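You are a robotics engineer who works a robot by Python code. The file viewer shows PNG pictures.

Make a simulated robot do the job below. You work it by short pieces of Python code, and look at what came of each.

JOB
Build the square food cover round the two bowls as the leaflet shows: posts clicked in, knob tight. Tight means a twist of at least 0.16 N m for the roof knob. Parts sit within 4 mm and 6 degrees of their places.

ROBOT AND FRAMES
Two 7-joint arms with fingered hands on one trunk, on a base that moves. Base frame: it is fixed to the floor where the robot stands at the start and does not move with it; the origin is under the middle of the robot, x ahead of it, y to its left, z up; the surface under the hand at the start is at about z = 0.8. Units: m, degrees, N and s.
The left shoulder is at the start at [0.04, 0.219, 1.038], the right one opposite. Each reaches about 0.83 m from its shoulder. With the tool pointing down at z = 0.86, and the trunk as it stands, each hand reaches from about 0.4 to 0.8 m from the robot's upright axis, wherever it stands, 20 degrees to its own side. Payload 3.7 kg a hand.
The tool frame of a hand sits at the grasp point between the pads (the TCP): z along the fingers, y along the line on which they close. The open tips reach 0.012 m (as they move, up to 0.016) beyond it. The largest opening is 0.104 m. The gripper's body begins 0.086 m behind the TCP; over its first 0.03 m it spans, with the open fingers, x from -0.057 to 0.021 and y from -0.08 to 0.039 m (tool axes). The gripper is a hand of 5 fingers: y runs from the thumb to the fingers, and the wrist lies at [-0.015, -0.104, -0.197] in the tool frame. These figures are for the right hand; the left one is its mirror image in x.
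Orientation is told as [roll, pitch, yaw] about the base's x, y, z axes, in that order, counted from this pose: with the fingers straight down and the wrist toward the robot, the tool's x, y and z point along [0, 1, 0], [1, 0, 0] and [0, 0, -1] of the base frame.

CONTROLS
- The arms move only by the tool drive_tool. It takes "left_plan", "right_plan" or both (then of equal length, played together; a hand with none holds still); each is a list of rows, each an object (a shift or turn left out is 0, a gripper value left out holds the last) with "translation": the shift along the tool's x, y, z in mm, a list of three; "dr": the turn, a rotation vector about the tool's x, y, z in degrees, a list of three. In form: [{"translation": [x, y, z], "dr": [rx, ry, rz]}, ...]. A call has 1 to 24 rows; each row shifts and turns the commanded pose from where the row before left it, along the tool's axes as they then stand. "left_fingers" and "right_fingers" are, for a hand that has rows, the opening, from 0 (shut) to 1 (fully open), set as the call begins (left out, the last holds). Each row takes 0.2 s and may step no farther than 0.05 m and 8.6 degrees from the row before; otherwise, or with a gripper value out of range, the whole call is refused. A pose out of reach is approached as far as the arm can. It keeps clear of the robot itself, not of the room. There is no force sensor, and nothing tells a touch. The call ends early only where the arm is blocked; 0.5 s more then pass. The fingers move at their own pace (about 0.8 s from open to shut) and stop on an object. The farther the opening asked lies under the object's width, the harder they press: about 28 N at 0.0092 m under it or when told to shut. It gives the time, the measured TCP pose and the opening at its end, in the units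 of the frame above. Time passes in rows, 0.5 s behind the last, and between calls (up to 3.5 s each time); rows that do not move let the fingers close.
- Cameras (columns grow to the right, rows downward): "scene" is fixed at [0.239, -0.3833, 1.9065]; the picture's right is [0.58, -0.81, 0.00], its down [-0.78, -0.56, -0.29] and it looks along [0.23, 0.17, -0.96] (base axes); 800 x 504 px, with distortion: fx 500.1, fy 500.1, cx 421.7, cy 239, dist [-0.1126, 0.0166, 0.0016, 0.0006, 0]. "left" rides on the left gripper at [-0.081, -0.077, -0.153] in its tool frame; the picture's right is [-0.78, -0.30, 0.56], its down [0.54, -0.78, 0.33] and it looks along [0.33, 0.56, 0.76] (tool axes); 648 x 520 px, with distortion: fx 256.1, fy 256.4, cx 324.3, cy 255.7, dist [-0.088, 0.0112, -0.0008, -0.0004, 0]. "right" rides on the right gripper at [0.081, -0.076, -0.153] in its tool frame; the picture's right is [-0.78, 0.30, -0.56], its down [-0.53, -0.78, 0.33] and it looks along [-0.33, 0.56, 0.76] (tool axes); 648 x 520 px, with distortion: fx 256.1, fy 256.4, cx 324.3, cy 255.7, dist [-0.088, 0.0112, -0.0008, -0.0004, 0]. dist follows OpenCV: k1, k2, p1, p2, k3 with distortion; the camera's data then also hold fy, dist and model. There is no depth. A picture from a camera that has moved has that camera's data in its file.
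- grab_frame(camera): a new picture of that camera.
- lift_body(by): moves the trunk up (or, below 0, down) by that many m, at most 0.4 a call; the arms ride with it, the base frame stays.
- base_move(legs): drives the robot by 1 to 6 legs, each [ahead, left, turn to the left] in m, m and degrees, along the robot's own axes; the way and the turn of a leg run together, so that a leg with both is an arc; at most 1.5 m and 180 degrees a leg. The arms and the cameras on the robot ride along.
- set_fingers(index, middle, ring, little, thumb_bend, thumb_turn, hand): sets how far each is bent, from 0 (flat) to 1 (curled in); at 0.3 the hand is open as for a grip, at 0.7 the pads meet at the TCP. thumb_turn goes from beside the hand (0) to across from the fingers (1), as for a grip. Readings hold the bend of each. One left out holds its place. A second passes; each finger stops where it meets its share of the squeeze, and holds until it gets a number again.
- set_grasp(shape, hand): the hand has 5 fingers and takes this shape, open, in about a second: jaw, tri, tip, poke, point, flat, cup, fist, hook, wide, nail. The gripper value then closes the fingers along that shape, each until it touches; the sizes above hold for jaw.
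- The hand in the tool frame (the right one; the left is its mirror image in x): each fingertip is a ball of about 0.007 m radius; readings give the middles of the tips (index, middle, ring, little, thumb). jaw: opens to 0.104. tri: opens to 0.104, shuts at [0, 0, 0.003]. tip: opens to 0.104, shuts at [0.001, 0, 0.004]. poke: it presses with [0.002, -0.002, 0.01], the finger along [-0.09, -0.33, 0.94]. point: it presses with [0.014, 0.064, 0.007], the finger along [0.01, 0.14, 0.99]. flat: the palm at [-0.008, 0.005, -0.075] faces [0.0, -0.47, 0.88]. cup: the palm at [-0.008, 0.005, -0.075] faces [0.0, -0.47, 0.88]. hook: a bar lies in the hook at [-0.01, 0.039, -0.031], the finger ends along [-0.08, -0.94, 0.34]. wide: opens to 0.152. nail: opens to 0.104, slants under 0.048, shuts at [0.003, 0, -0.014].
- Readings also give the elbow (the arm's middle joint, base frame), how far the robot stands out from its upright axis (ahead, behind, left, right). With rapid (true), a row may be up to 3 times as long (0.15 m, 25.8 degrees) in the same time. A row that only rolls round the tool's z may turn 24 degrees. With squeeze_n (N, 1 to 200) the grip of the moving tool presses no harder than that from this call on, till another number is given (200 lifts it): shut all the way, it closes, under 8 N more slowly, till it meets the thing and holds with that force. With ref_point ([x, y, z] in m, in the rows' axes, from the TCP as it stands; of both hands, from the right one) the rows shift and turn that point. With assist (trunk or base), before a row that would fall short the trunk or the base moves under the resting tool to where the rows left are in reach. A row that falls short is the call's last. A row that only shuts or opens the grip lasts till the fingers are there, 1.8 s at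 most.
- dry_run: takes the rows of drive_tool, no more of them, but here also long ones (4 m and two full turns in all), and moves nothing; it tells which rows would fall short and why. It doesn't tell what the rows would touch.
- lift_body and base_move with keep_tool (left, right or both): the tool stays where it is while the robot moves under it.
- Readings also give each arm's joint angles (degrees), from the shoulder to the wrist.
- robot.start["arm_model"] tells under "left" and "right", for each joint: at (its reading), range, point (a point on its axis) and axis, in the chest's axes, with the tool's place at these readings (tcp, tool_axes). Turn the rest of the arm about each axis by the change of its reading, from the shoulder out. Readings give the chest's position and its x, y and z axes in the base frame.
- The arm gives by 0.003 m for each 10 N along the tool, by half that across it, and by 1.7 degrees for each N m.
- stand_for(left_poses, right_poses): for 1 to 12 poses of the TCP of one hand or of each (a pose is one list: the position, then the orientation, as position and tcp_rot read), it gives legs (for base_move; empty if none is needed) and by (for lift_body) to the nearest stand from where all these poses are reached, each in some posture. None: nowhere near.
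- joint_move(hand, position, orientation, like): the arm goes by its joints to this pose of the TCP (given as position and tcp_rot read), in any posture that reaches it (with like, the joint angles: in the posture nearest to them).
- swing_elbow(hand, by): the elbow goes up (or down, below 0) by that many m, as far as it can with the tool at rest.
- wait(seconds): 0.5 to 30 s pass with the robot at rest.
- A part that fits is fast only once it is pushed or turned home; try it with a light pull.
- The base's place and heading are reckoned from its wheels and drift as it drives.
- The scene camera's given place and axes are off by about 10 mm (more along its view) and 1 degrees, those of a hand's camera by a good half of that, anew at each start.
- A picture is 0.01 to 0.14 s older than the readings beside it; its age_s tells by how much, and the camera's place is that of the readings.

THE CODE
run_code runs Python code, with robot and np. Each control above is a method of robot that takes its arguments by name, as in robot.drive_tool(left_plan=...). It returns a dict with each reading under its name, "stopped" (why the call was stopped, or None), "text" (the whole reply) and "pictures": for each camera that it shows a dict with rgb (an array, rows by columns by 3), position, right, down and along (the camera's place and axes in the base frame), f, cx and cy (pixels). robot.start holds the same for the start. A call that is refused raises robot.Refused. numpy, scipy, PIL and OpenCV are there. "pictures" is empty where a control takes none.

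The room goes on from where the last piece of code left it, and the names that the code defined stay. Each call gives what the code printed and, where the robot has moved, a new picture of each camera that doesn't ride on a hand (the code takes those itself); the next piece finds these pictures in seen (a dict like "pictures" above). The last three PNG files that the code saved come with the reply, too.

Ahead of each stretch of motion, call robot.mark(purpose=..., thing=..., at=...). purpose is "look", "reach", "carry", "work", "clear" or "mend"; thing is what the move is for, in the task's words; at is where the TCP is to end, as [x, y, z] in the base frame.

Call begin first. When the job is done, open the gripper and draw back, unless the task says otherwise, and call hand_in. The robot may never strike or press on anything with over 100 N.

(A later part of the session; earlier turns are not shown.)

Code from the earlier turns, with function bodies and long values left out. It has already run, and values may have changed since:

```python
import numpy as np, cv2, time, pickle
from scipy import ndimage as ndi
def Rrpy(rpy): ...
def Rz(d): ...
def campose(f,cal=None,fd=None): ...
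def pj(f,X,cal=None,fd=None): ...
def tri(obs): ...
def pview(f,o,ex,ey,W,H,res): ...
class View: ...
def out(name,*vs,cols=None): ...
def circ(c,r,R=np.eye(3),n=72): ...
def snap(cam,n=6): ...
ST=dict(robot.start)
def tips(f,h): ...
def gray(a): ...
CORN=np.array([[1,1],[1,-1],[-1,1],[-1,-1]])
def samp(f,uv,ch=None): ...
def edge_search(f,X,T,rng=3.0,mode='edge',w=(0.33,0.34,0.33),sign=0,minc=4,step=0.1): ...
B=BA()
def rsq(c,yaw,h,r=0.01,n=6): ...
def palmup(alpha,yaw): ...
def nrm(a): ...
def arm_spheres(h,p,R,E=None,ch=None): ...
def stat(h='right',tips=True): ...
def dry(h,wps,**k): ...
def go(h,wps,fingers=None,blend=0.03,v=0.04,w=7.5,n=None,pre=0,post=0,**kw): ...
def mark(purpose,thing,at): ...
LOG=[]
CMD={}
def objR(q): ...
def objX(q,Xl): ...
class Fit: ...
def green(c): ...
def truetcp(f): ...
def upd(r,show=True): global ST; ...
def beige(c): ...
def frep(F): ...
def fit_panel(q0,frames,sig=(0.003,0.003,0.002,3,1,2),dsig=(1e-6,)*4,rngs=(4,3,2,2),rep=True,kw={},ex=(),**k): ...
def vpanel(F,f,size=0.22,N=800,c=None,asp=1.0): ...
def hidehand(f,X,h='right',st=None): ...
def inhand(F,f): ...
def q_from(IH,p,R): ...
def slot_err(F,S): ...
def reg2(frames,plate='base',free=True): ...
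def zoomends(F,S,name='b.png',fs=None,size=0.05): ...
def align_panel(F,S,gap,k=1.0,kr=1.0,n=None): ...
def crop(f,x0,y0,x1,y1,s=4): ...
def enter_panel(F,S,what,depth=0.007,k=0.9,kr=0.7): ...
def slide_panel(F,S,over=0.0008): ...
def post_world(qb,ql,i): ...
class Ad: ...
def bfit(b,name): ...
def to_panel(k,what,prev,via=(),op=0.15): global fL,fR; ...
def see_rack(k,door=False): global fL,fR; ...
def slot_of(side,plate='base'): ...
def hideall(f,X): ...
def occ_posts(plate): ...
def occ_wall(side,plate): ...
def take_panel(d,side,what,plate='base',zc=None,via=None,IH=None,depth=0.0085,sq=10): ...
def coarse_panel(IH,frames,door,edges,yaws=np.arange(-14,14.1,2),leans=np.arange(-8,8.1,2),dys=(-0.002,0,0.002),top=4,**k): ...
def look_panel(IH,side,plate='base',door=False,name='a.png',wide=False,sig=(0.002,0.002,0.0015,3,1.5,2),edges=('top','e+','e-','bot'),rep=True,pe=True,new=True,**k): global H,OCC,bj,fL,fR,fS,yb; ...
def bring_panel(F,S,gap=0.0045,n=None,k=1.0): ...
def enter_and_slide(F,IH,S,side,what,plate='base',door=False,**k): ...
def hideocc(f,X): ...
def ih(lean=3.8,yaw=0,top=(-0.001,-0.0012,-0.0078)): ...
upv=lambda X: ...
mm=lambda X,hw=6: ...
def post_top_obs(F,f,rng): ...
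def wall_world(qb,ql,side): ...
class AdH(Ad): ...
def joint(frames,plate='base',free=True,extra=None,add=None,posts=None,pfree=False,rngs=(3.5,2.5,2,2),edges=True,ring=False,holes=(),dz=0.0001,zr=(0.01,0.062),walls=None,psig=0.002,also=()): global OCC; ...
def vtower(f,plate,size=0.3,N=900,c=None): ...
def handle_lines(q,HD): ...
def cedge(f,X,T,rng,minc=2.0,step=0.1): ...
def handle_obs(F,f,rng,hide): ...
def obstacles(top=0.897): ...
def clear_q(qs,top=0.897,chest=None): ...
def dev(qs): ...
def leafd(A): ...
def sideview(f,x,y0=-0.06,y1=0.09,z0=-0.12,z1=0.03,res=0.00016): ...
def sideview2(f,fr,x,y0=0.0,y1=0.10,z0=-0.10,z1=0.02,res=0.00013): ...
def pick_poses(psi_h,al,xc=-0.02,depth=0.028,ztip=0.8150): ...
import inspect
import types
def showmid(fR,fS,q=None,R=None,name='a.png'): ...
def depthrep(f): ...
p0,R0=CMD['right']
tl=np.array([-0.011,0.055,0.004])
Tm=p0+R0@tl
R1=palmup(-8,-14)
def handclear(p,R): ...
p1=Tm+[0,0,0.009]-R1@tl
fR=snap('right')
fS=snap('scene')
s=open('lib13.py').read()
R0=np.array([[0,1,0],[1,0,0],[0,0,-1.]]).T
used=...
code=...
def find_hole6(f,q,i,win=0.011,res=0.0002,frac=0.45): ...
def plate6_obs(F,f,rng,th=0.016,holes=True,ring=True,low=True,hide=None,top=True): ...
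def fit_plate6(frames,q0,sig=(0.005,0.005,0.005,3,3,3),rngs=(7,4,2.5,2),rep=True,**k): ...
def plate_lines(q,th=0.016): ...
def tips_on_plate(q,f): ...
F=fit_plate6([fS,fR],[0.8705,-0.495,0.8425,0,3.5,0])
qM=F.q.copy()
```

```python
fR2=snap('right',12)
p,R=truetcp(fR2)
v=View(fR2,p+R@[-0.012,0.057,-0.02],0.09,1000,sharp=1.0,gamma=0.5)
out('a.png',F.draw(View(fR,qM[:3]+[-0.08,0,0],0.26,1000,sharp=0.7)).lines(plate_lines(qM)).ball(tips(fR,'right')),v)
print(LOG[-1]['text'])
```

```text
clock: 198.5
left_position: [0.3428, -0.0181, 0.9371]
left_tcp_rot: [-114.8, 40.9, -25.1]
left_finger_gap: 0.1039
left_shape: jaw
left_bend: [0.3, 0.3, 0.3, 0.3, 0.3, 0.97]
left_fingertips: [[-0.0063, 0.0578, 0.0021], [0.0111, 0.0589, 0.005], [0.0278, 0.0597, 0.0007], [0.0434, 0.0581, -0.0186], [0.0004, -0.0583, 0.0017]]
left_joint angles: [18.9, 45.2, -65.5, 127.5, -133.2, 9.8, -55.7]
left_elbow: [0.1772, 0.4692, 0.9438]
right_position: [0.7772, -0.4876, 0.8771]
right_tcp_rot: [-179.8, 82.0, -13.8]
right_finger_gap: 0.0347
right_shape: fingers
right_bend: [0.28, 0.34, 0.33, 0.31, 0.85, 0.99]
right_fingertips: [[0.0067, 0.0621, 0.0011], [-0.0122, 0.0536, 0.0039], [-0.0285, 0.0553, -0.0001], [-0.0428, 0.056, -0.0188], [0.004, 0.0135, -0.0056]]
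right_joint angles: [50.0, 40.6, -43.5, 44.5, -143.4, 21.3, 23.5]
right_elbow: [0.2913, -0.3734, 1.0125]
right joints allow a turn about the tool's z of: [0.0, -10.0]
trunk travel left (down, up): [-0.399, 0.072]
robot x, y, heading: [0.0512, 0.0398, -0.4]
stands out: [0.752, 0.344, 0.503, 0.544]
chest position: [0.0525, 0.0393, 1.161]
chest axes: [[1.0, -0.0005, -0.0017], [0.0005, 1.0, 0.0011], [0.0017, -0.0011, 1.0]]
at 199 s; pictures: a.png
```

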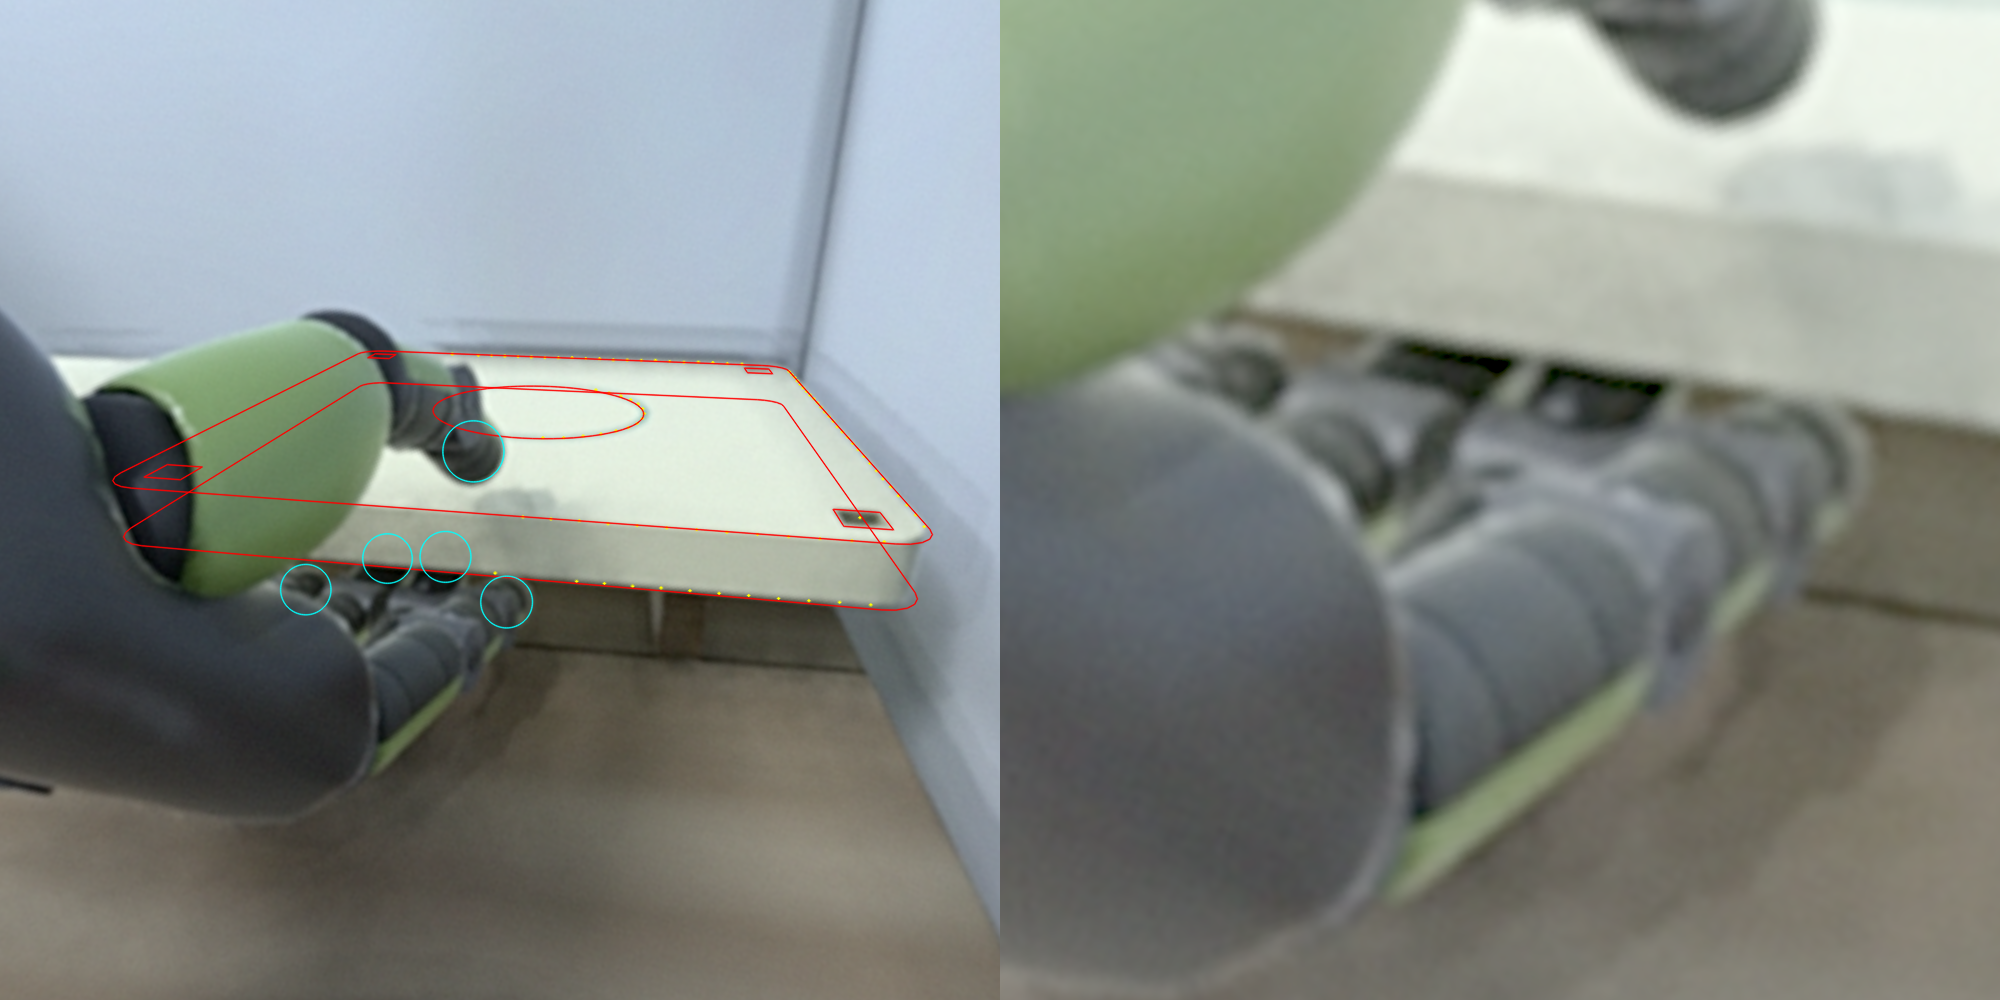

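```python
p2=CMD['right'][0]+Rz(-16)@[0.016,0,0]+[0,0,-0.0008]
mark('reach','middle plate',p2)
r=go('right',[(p2,R1,0.004)])
stat('right')
fR=snap('right'); fS=snap('scene')
F=fit_plate6([fS,fR],qM,th=0.0153)
qM=F.q.copy(); tips_on_plate(qM,fR)
def showplate(F,fR,fS,size=0.26,c=(-0.08,0,0),name='a.png'):
    q=F.q; out(name,F.draw(View(fR,objX(q,c),size,1000,sharp=0.7)).lines(plate_lines(q,0.0153)).ball(tips(fR,'right')),F.draw(View(fS,q[:3],0.34,900,up=(1,0,0),sharp=0.7)).lines(plate_lines(q,0.0153)[:1]))
showplate(F,fR,fS)
```

```text
right t=200.2 [ 0.7943 -0.4926  0.8759] [179.2, 82.1, -14.7] err mm [ 2.  -0.3 -0.4] deg [-0.08  0.12  0.09] gap 0.0346 elb [0.3175, -0.3607, 1.0262] q [56, 37, -48, 34, -132, 17, 12] chest [0.0526, 0.0394, 1.161]
   bend [0.28, 0.32, 0.33, 0.31, 0.85, 1.0] tips [[5.7, 61.5, 2.0], [-10.5, 56.1, 5.2], [-27.1, 56.4, -0.1], [-43.9, 55.6, -18.3], [4.0, 13.5, -5.6]]
plate [ 0.8728 -0.496   0.8437] [0.15 3.56 1.13] sd [0.2  0.1  0.13] [0.09 0.04 0.09]
   sh0 n1 -0.07±0.11 | sh2 n1 -0.35±0.01 | sh3 n1 -0.07±0.39 | sr n36 0.05±0.30 | st0 n24 -0.66±0.30 | st3 n28 0.17±0.15 | rh3 n1 -0.97±0.30 | rr n16 0.01±0.20 | rt0 n19 0.09±0.21 | rt2 n12 0.05±0.32 | rb2 n10 -0.20±0.30 | rt3 n28 -0.13±0.31
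tips depth,lat,z: [[32.3, -3.5, -32.7], [38.5, 11.6, -26.6], [37.9, 29.0, -27.8], [24.9, 49.9, -30.4], [16.3, 2.1, 12.9]]
at 200 s; pictures: scene, a.png
```

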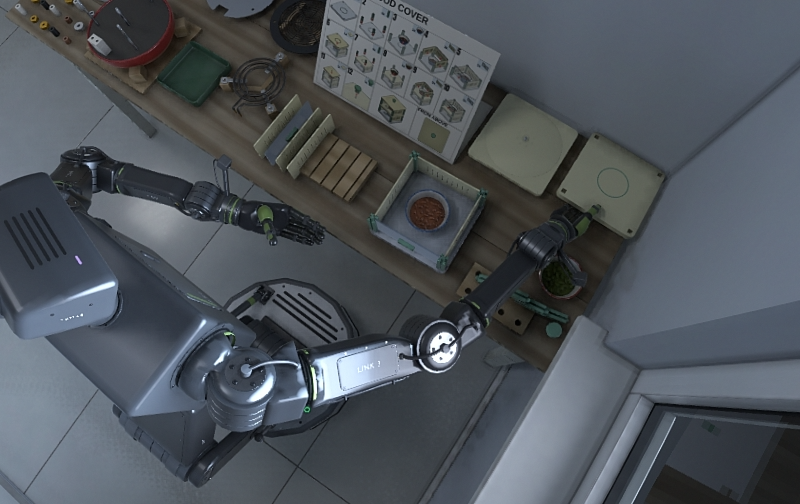

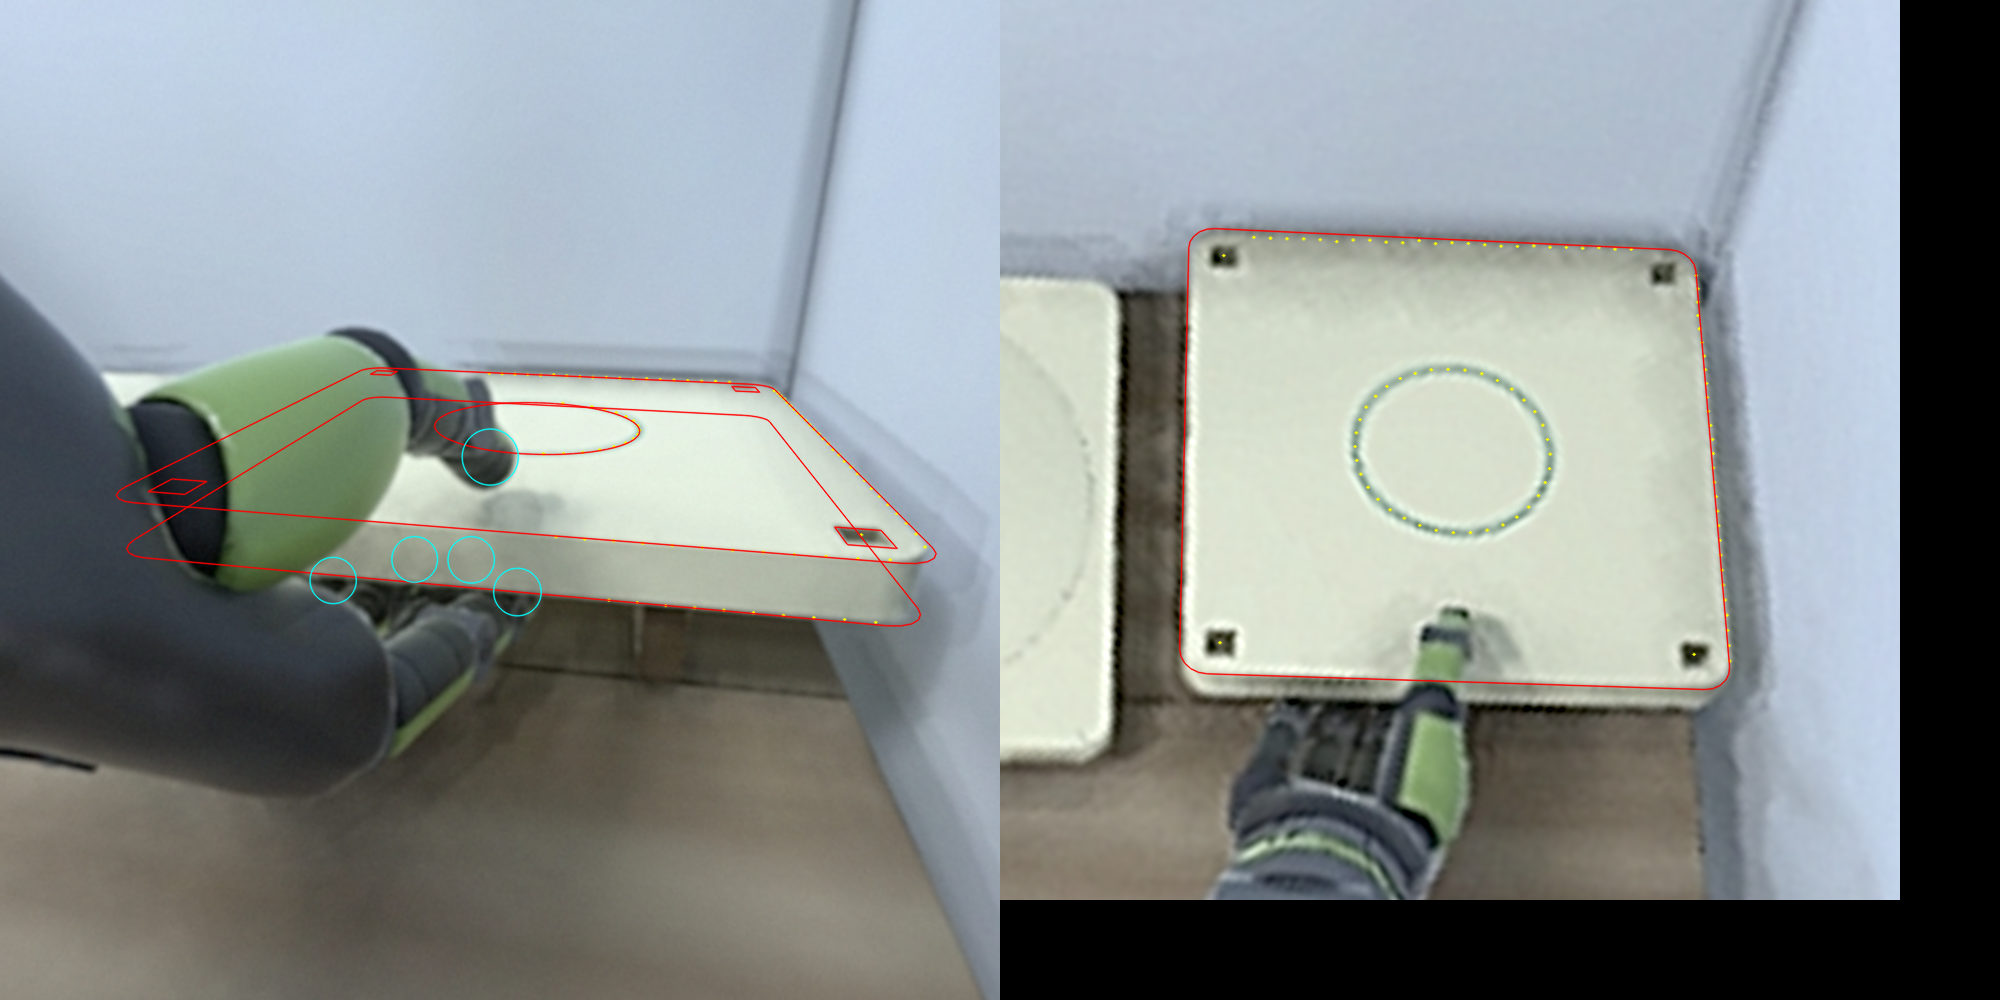

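```python
mark('reach','middle plate',CMD['right'][0])
r=upd(robot.set_fingers(hand='right',index=0.39,middle=0.385,ring=0.39,little=0.39,thumb_bend=1.0))
stat('right')
fR=snap('right'); fS=snap('scene')
F=fit_plate6([fS,fR],qM,th=0.0153)
qM=F.q.copy(); tips_on_plate(qM,fR)
showplate(F,fR,fS)
```

```text
right t=202.3 [ 0.7919 -0.4921  0.8753] [179.7, 82.0, -14.4] err mm [-0.4  0.2 -1. ] deg [-0.04  0.01 -0.1 ] gap 0.0352 elb [0.3121, -0.3595, 1.0215] q [55, 37, -47, 34, -133, 18, 13] chest [0.0528, 0.0394, 1.161]
   bend [0.31, 0.39, 0.39, 0.43, 1.0, 0.31] tips [[8.5, 58.5, 2.4], [-11.0, 46.9, 3.9], [-28.3, 47.8, -0.4], [-39.7, 46.4, -14.0], [21.3, 41.1, -42.1]]
plate [ 0.8675 -0.5037  0.8464] [-0.2   6.39  2.35] sd [0.17 0.1  0.08] [0.06 0.04 0.1 ]
   sh0 n1 -0.03±0.25 | sh1 n1 -0.11±0.16 | sh2 n1 -0.00±0.14 | sh3 n1 -0.09±0.10 | sr n36 0.05±0.18 | st0 n26 -0.20±0.24 | st3 n26 -0.15±0.38 | rr n28 -0.10±0.25 | rt0 n27 0.09±0.38 | rt1 n6 -0.06±0.07 | rt2 n13 0.18±0.16 | rb2 n13 -0.11±0.30
tips depth,lat,z: [[36.5, 3.5, -36.0], [40.5, 22.2, -23.8], [41.6, 40.0, -25.2], [31.9, 54.8, -26.9], [-12.7, 4.4, -30.4]]
at 202 s; pictures: scene, a.png
```

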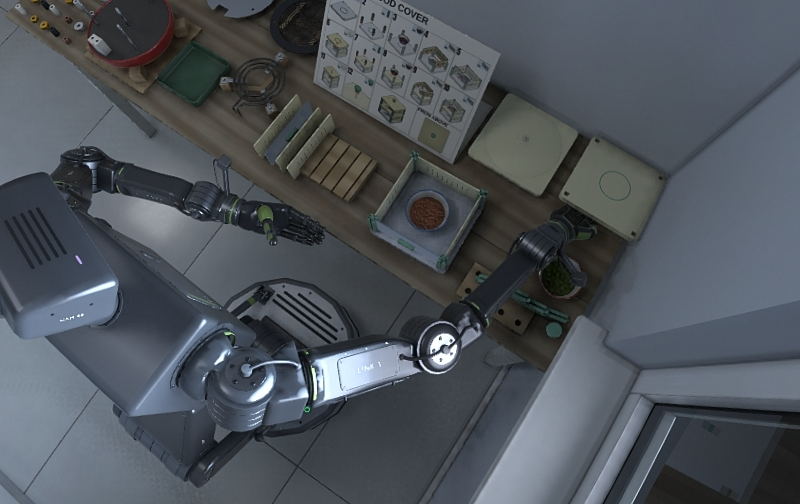

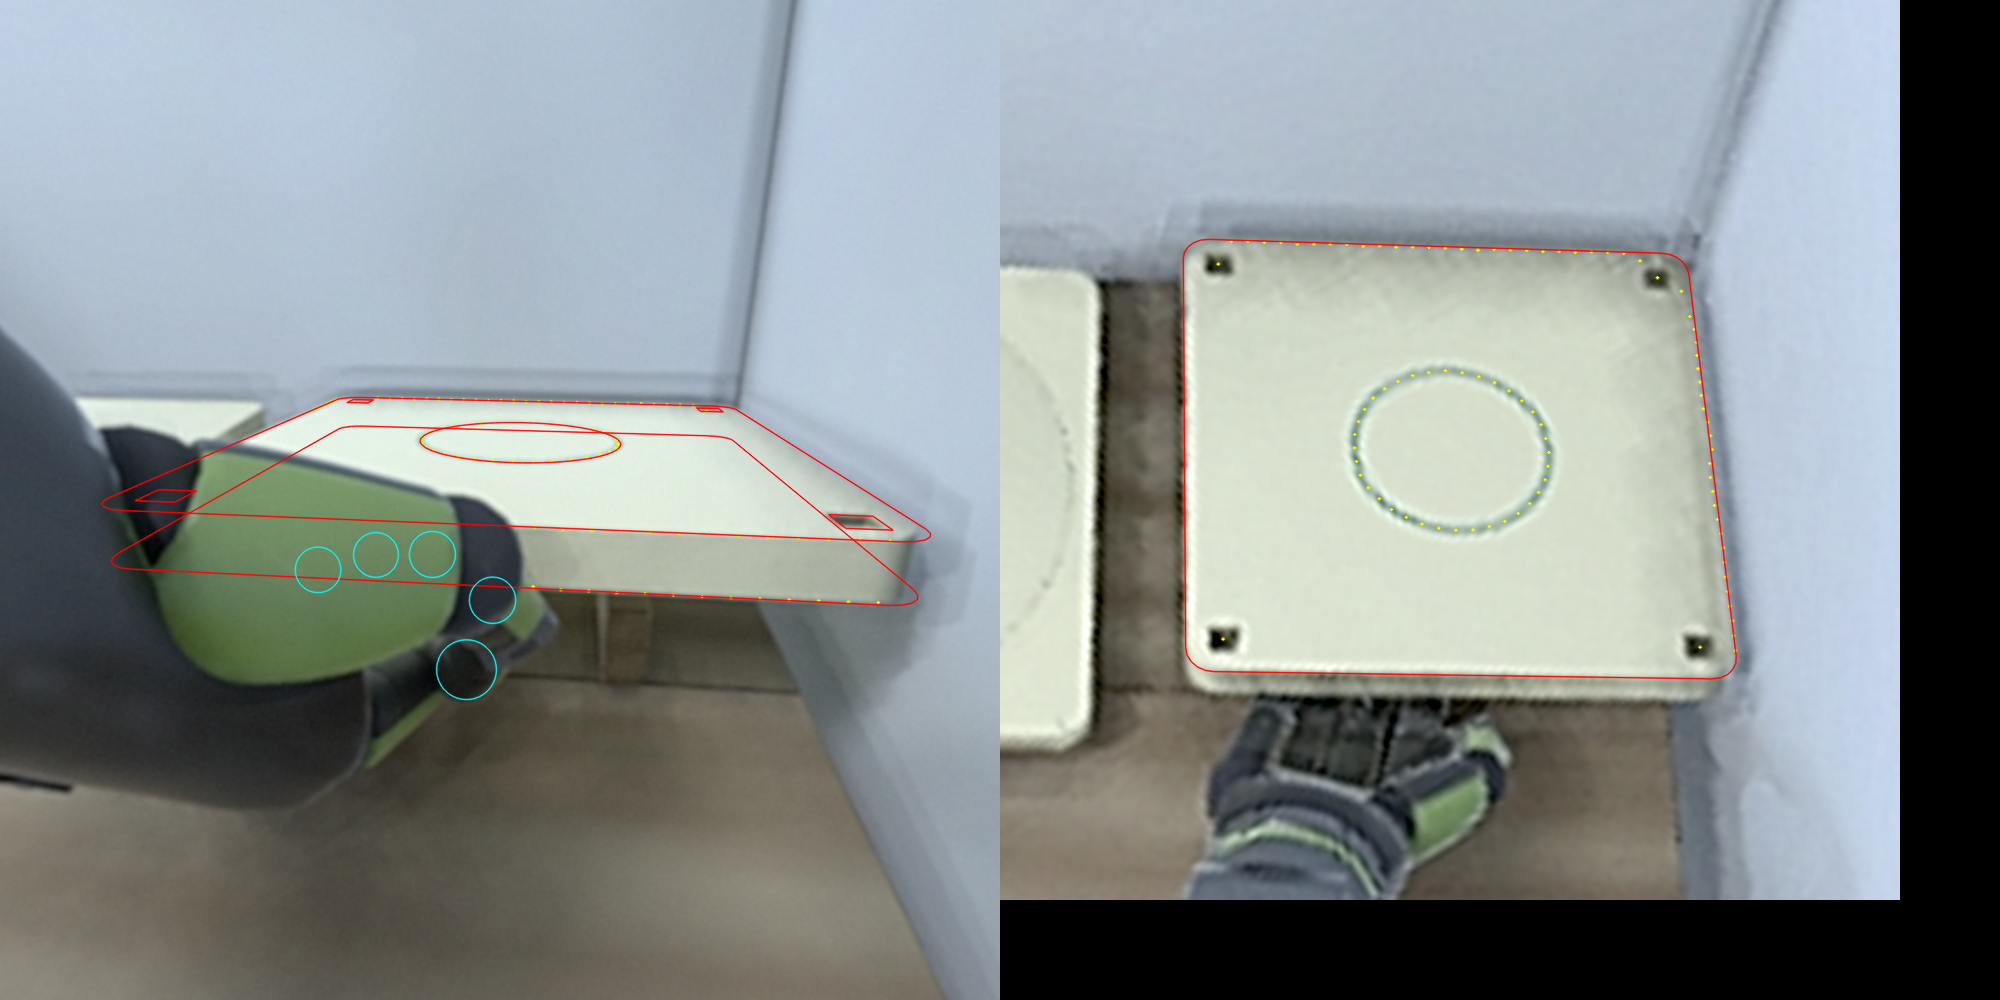

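```python
mark('mend','middle plate',CMD['right'][0])
r=upd(robot.set_fingers(hand='right',thumb_turn=0.0))
stat('right')
fR=snap('right'); fS=snap('scene')
F=fit_plate6([fS,fR],qM,th=0.0153)
qM=F.q.copy(); tips_on_plate(qM,fR)
showplate(F,fR,fS)
```

```text
right t=203.7 [ 0.7921 -0.4918  0.8755] [179.8, 82.0, -14.3] err mm [-0.2  0.5 -0.8] deg [-0.03  0.01 -0.1 ] gap 0.0361 elb [0.3121, -0.3595, 1.0215] q [55, 37, -47, 34, -133, 18, 14] chest [0.0528, 0.0395, 1.161]
   bend [0.31, 0.39, 0.39, 0.43, 1.0, 0.32] tips [[8.2, 58.8, 2.2], [-10.6, 46.7, 2.8], [-28.3, 47.8, -0.4], [-39.7, 46.4, -14.0], [21.5, 40.5, -43.8]]
plate [ 0.8675 -0.5035  0.8464] [-0.25  6.28  2.33] sd [0.16 0.1  0.08] [0.06 0.04 0.1 ]
   sh0 n1 -0.02±0.26 | sh1 n1 -0.06±0.11 | sh2 n1 -0.02±0.17 | sh3 n1 0.02±0.01 | sr n36 0.05±0.19 | st0 n26 -0.20±0.27 | st3 n27 -0.09±0.38 | rr n28 -0.15±0.26 | rt0 n26 -0.01±0.14 | rt1 n5 0.00±0.08 | rt2 n13 0.19±0.17 | rb2 n12 -0.02±0.29
tips depth,lat,z: [[36.6, 4.0, -36.0], [39.5, 22.3, -23.5], [41.8, 40.1, -24.8], [32.0, 54.9, -26.4], [-14.3, 4.8, -29.8]]
at 204 s; pictures: scene, a.png
```

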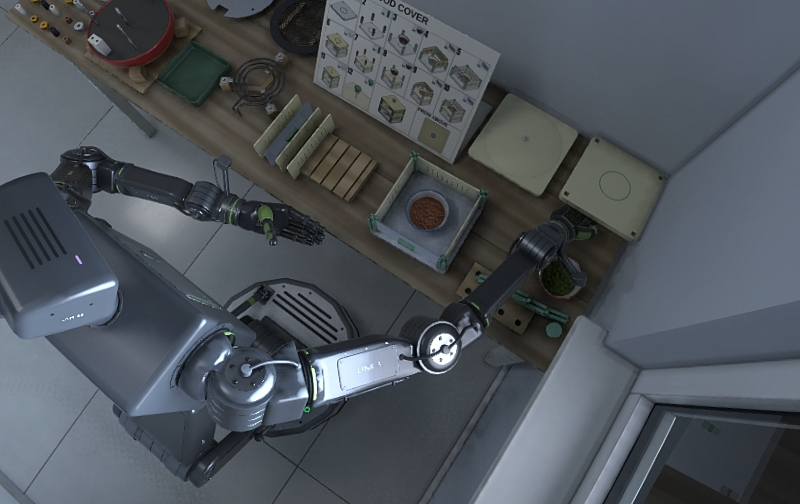

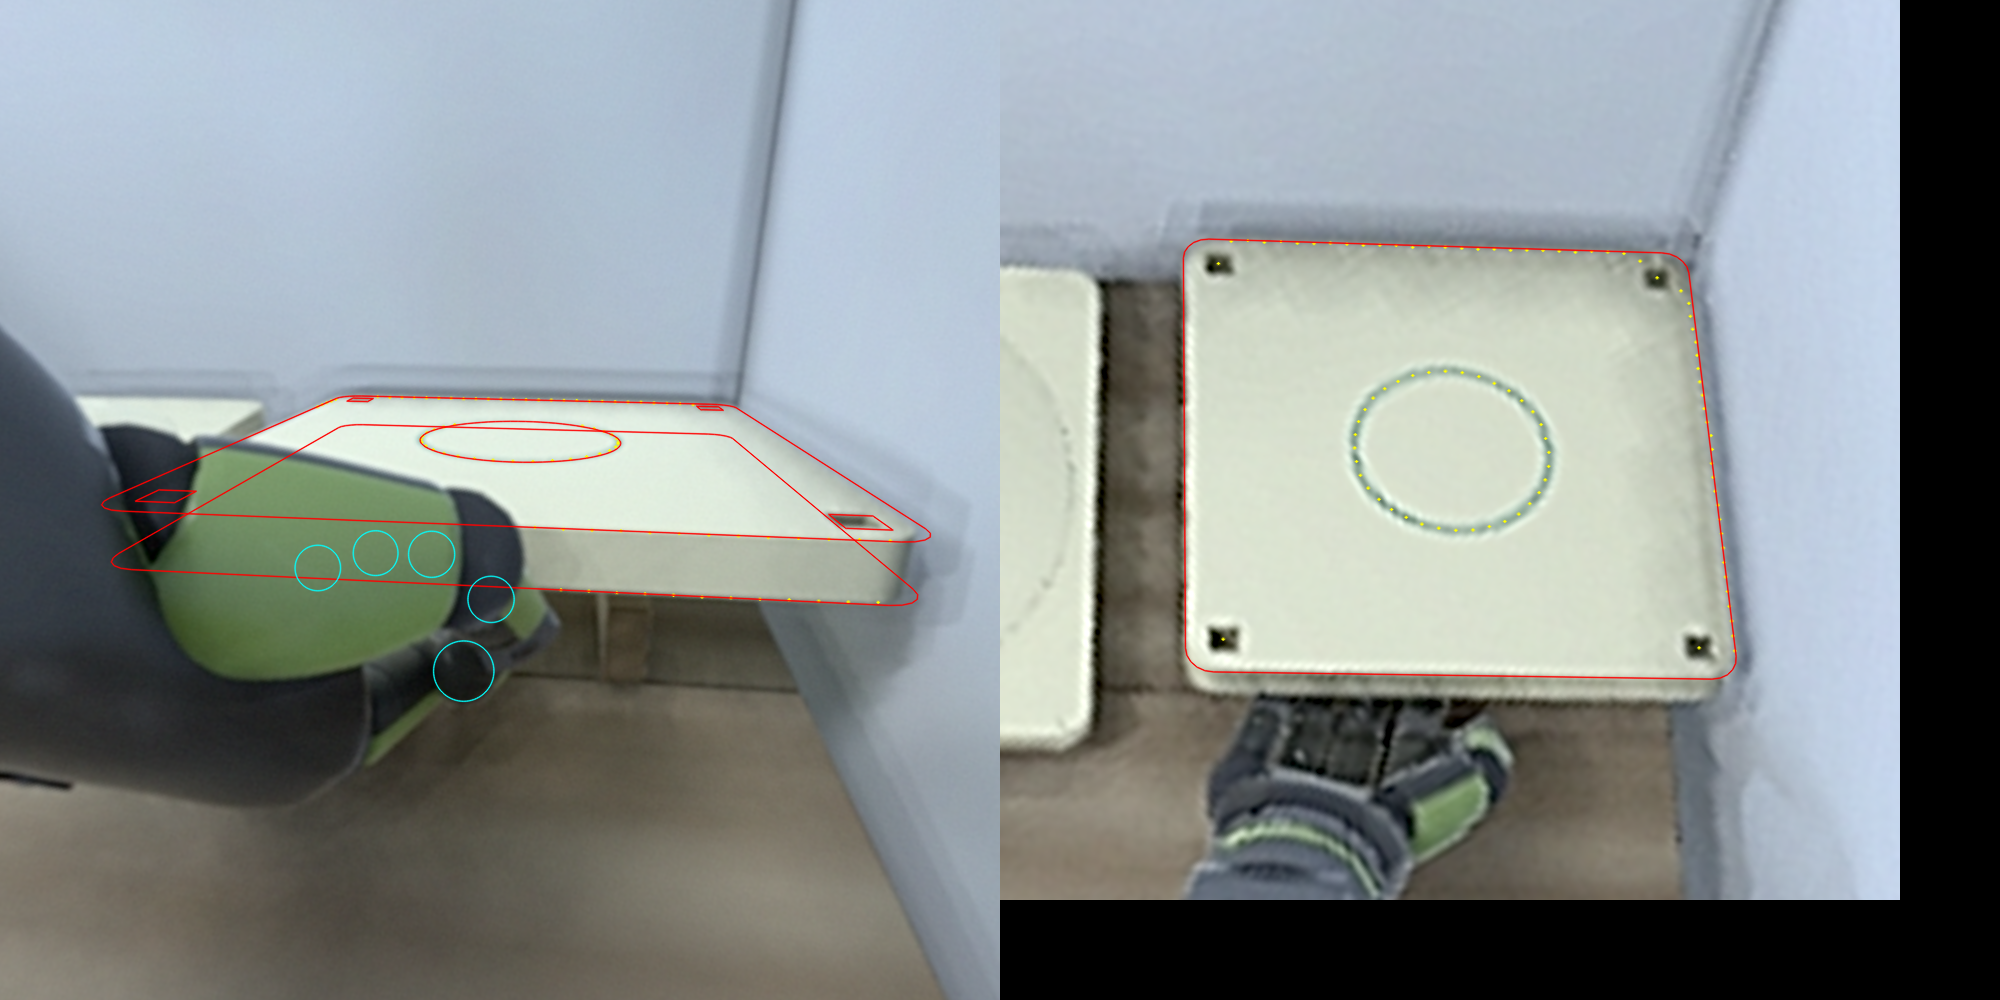

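```python
fR=snap('right',12); fS=snap('scene',12)
p,R=truetcp(fR); c=p+R@[0.02,0.02,-0.045]
vR=View(fR,c,0.12,950,sharp=0.8,gamma=0.6).ball(tips(fR,'right')); vS=View(fS,c,0.14,950,up=(1,0,0),sharp=1.0,gamma=0.6).ball(tips(fR,'right'))
for v in (vR,vS):
    for k in range(0,950,100): cv2.putText(v.a,str(k),(k,12),0,0.4,(255,0,0)); cv2.putText(v.a,str(k),(2,k+4),0,0.4,(255,0,0))
out('a.png',vR,vS)
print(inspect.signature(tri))
# thumb tips seen so far
seenT={}
for r_ in LOG:
    if 'right_bend' in r_: seenT[(r_.get('right_shape'),tuple(r_['right_bend'][4:]))]=(np.array(r_['right_fingertips'][4])*1000).round(0).tolist()
for k in sorted(seenT): 
    if k[0] in('fingers','jaw'): print(k,seenT[k])
```

```text
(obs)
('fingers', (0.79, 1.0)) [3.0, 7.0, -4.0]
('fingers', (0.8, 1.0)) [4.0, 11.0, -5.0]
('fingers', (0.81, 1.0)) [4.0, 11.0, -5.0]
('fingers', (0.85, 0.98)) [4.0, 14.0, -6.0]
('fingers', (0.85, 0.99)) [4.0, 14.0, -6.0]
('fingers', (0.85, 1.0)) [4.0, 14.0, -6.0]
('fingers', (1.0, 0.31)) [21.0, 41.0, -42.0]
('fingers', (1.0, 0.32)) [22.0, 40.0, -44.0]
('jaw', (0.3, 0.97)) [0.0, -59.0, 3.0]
at 204 s; pictures: a.png
```

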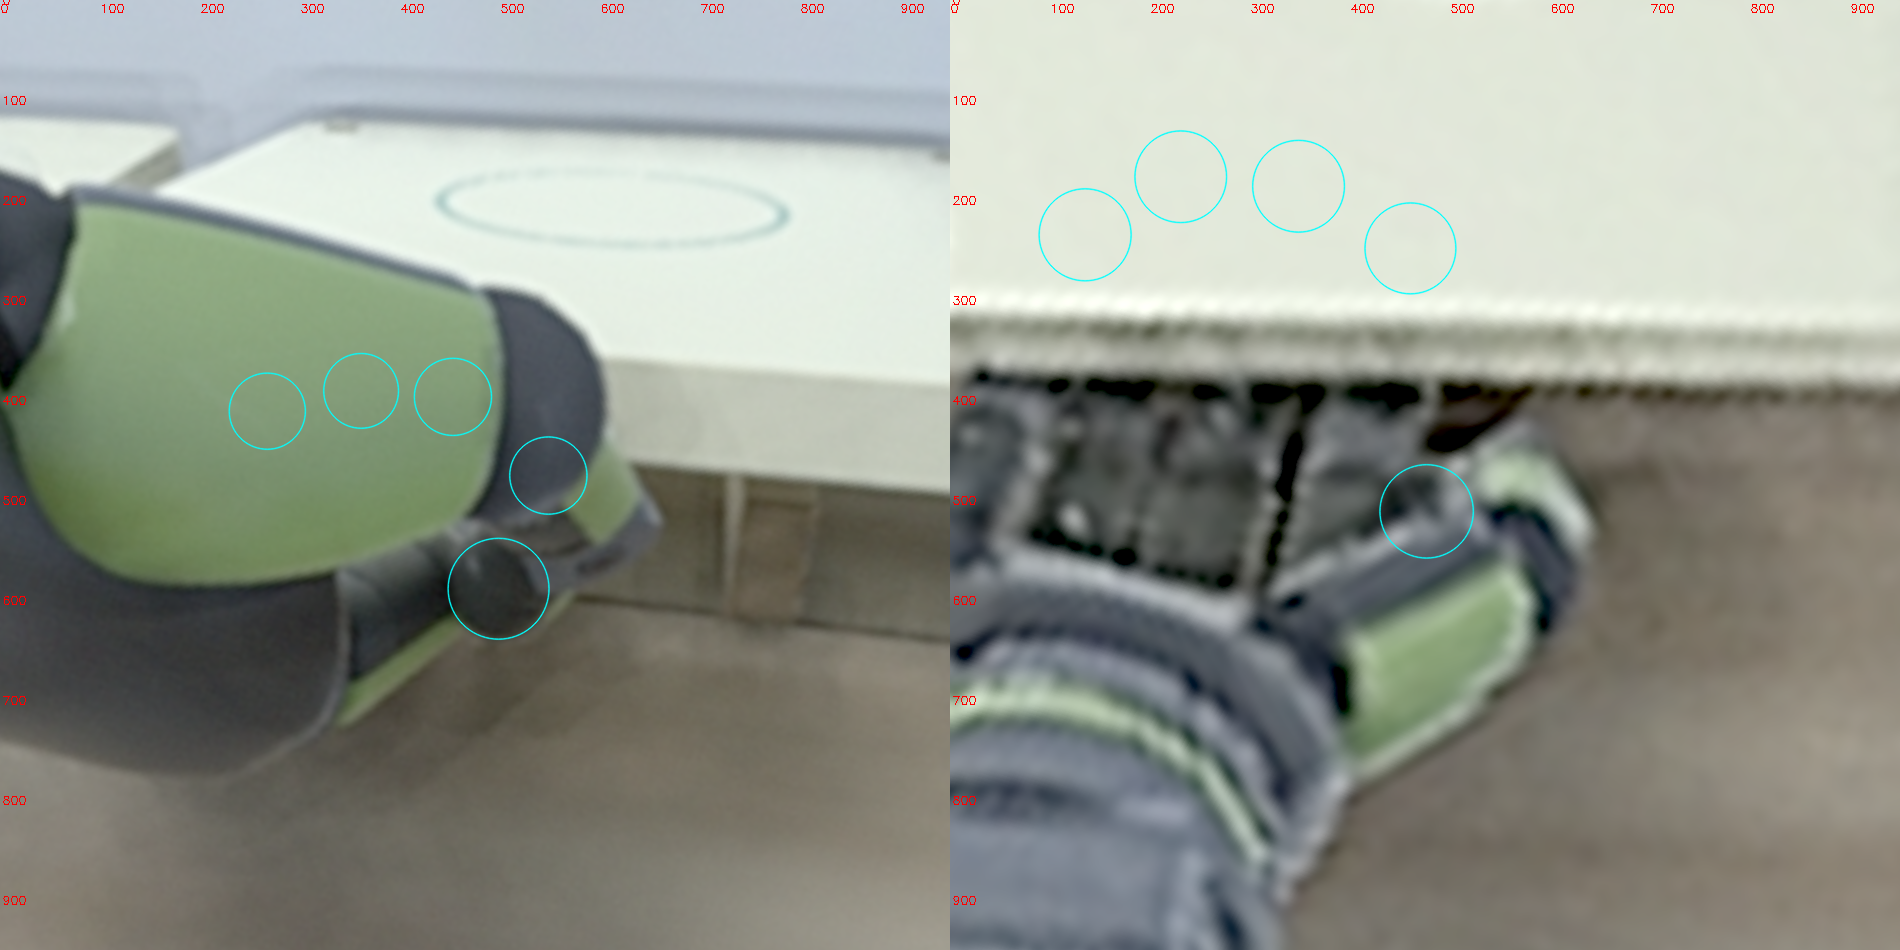

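```python
def tri2(a,b_):
    X=tri([(fR,vR.uv(*a)),(fS,vS.uv(*b_))]); 
    X0=X[0] if isinstance(X,tuple) else X
    print(X, 'tool',(R.T@(X0-p)*1000).round(1),'plate',(((X0-qM[:3])@objR(qM)+[0.1003,0,0])*1000).round(1)); return R.T@(X0-p)
tMCP=tri2((510,405),(570,570)); tIP=tri2((605,535),(555,460)); tCMC=tri2((10,330),(360,700)); tT=tri2((500,590),(475,510))
print(np.linalg.norm(tMCP-tCMC),np.linalg.norm(tIP-tMCP),np.linalg.norm(tT-tIP))
n_=nrm(np.cross(tMCP-tIP,tT-tIP)); print('flex plane normal',n_, (tCMC-tIP)@n_)
```

```text
(array([ 0.7202, -0.5112,  0.8746]), [0.7, 0.7]) tool [ 36.3  -8.1 -64.5] plate [-49.4  -1.7  11.9]
(array([ 0.7569, -0.5159,  0.8354]), [1.2, 1.2]) tool [ 31.9  35.8 -33.6] plate [ -8.9  -7.8 -23.1]
(array([ 0.6917, -0.4803,  0.8912]), [0.2, 0.2]) tool [ 13.3 -29.5 -97. ] plate [-78.3  30.3  25.5]
(array([ 0.7508, -0.5035,  0.8285]), [0.1, 0.1]) tool [ 21.4  41.3 -43.4] plate [-13.7   4.7 -30.5]
0.04521006224973802 0.05383892978628219 0.01535396966463277
flex plane normal [ 0.7239  0.4436 -0.5285] -0.008942317249582544
at 204 s; pictures: none, as the robot has not moved
```

```python
r=upd(robot.set_fingers(hand='right',thumb_bend=0.9,thumb_turn=0.0))
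def chk(size=0.26):
    global fR,fS,F,qM
    stat('right')
    fR=snap('right'); fS=snap('scene')
    F=fit_plate6([fS,fR],qM,th=0.0153,rep=False); print('plate',F.q.round(4))
    qM=F.q.copy(); tips_on_plate(qM,fR)
    showplate(F,fR,fS,size)
chk()
```

```text
right t=205.0 [ 0.7914 -0.4922  0.8762] [179.8, 82.0, -14.3] err mm [-0.9  0.1 -0.1] deg [-0.03  0.01 -0.1 ] gap 0.0583 elb [0.3121, -0.3595, 1.0215] q [55, 37, -47, 34, -134, 18, 14] chest [0.0528, 0.0395, 1.161]
   bend [0.32, 0.4, 0.39, 0.41, 0.94, 0.17] tips [[9.3, 56.9, 3.3], [-10.6, 46.7, 2.8], [-28.3, 47.8, -0.4], [-43.9, 45.6, -14.1], [56.6, 35.8, -47.7]]
plate [ 0.8683 -0.5033  0.8463 -0.2618  6.5008  1.4054]
tips depth,lat,z: [[35.3, 1.1, -33.6], [37.7, 20.7, -23.2], [39.6, 38.6, -24.5], [30.5, 57.3, -25.3], [-29.9, -30.3, -27.2]]
at 205 s; pictures: scene, a.png
```

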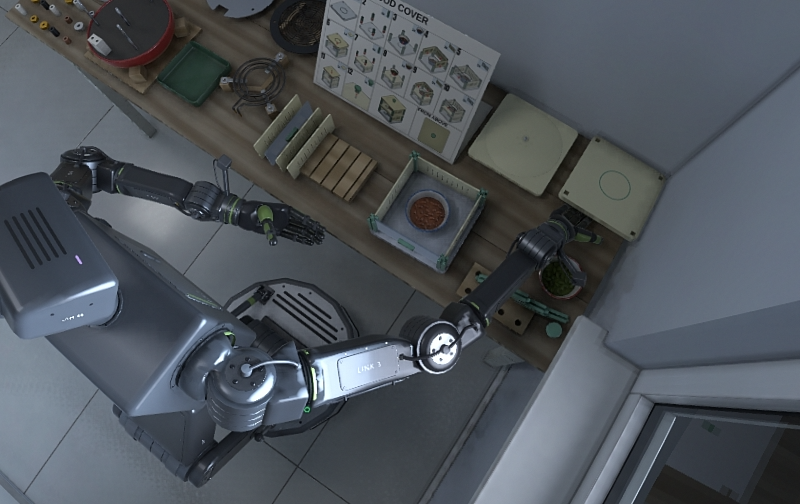

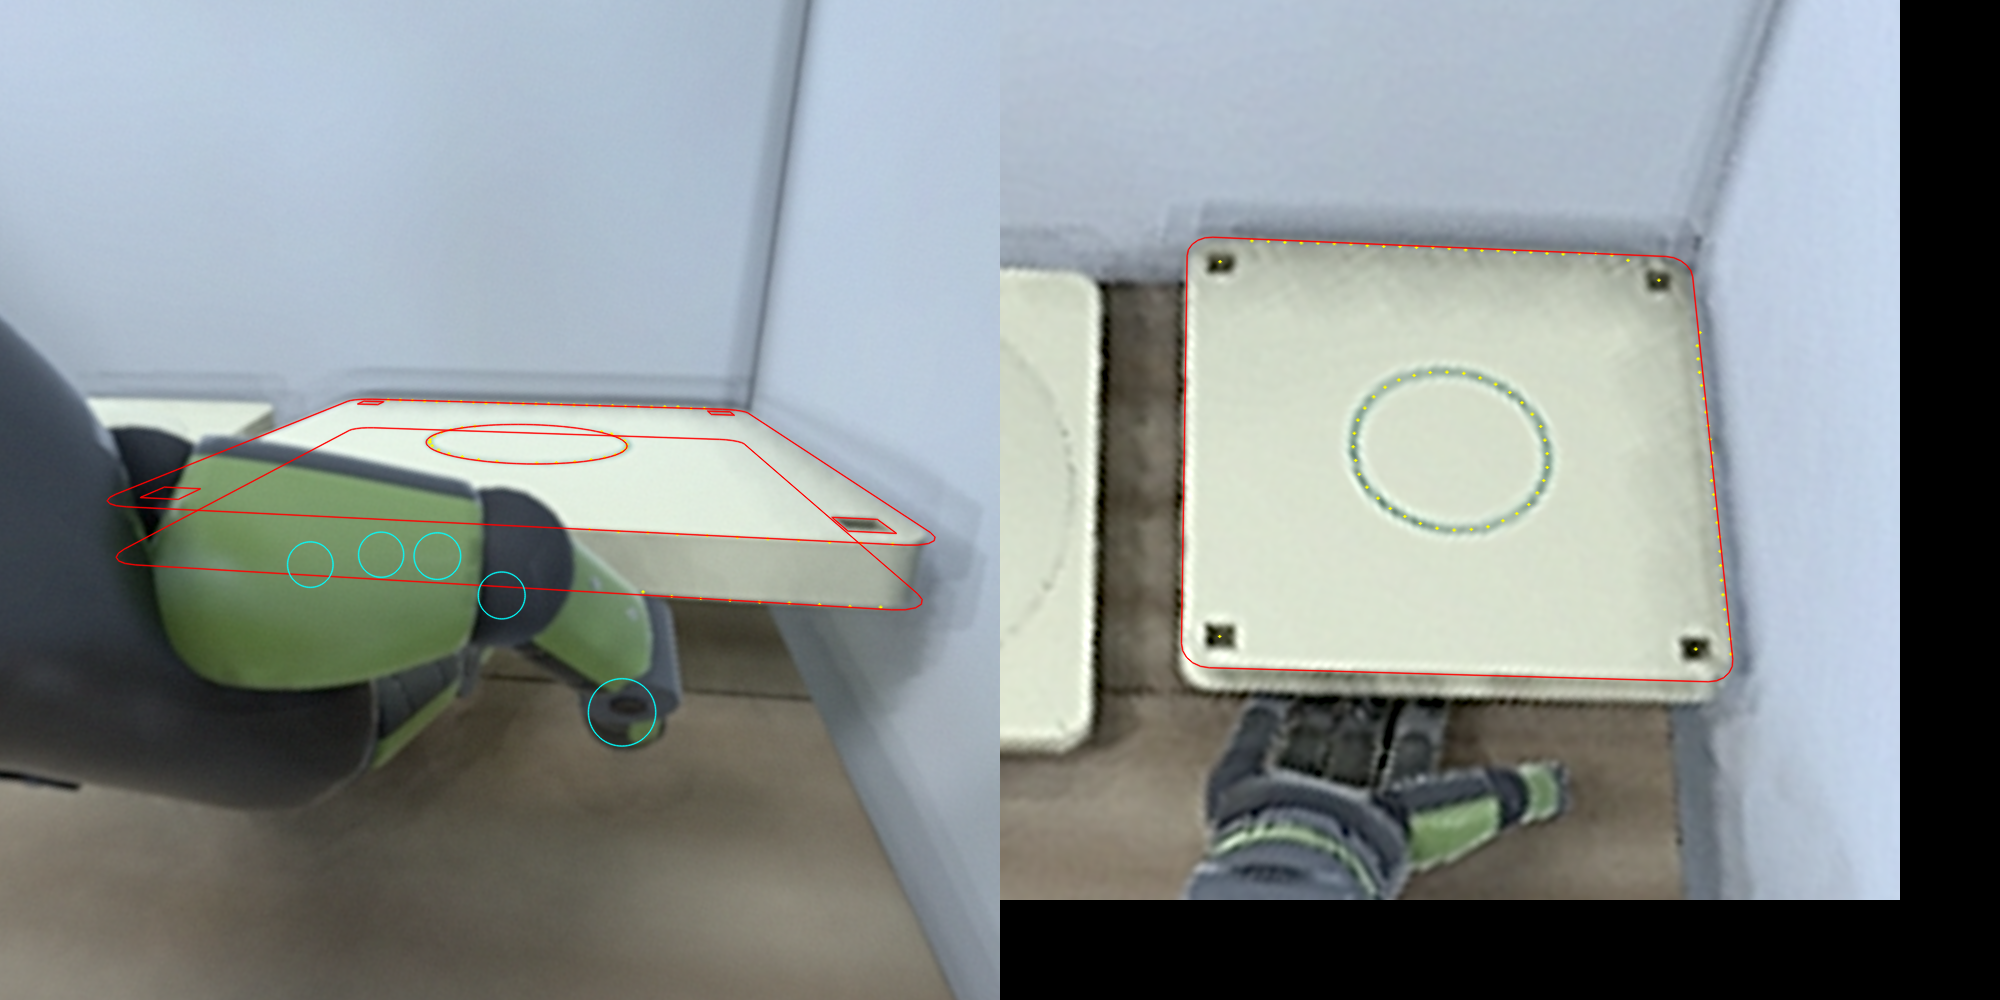

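```python
r=upd(robot.set_fingers(hand='right',thumb_bend=0.6,index=0.39))
chk()
```

```text
right t=206.3 [ 0.7914 -0.4922  0.8762] [179.9, 82.0, -14.2] err mm [-0.9  0.1 -0.1] deg [-0.01  0.   -0.1 ] gap 0.1066 elb [0.3121, -0.3595, 1.0215] q [55, 37, -47, 34, -133, 18, 14] chest [0.0528, 0.0395, 1.161]
   bend [0.39, 0.4, 0.39, 0.42, 0.36, 0.18] tips [[6.2, 47.6, 4.0], [-10.6, 46.7, 2.8], [-28.3, 47.8, -0.4], [-43.9, 45.6, -14.1], [96.9, -0.1, -61.6]]
plate [ 0.8677 -0.5029  0.8474  0.001   6.7685  1.5003]
tips depth,lat,z: [[35.4, 3.8, -25.6], [38.6, 20.3, -24.5], [40.6, 38.2, -25.9], [31.5, 56.9, -26.8], [-61.8, -64.2, 1.5]]
at 206 s; pictures: scene, a.png
```

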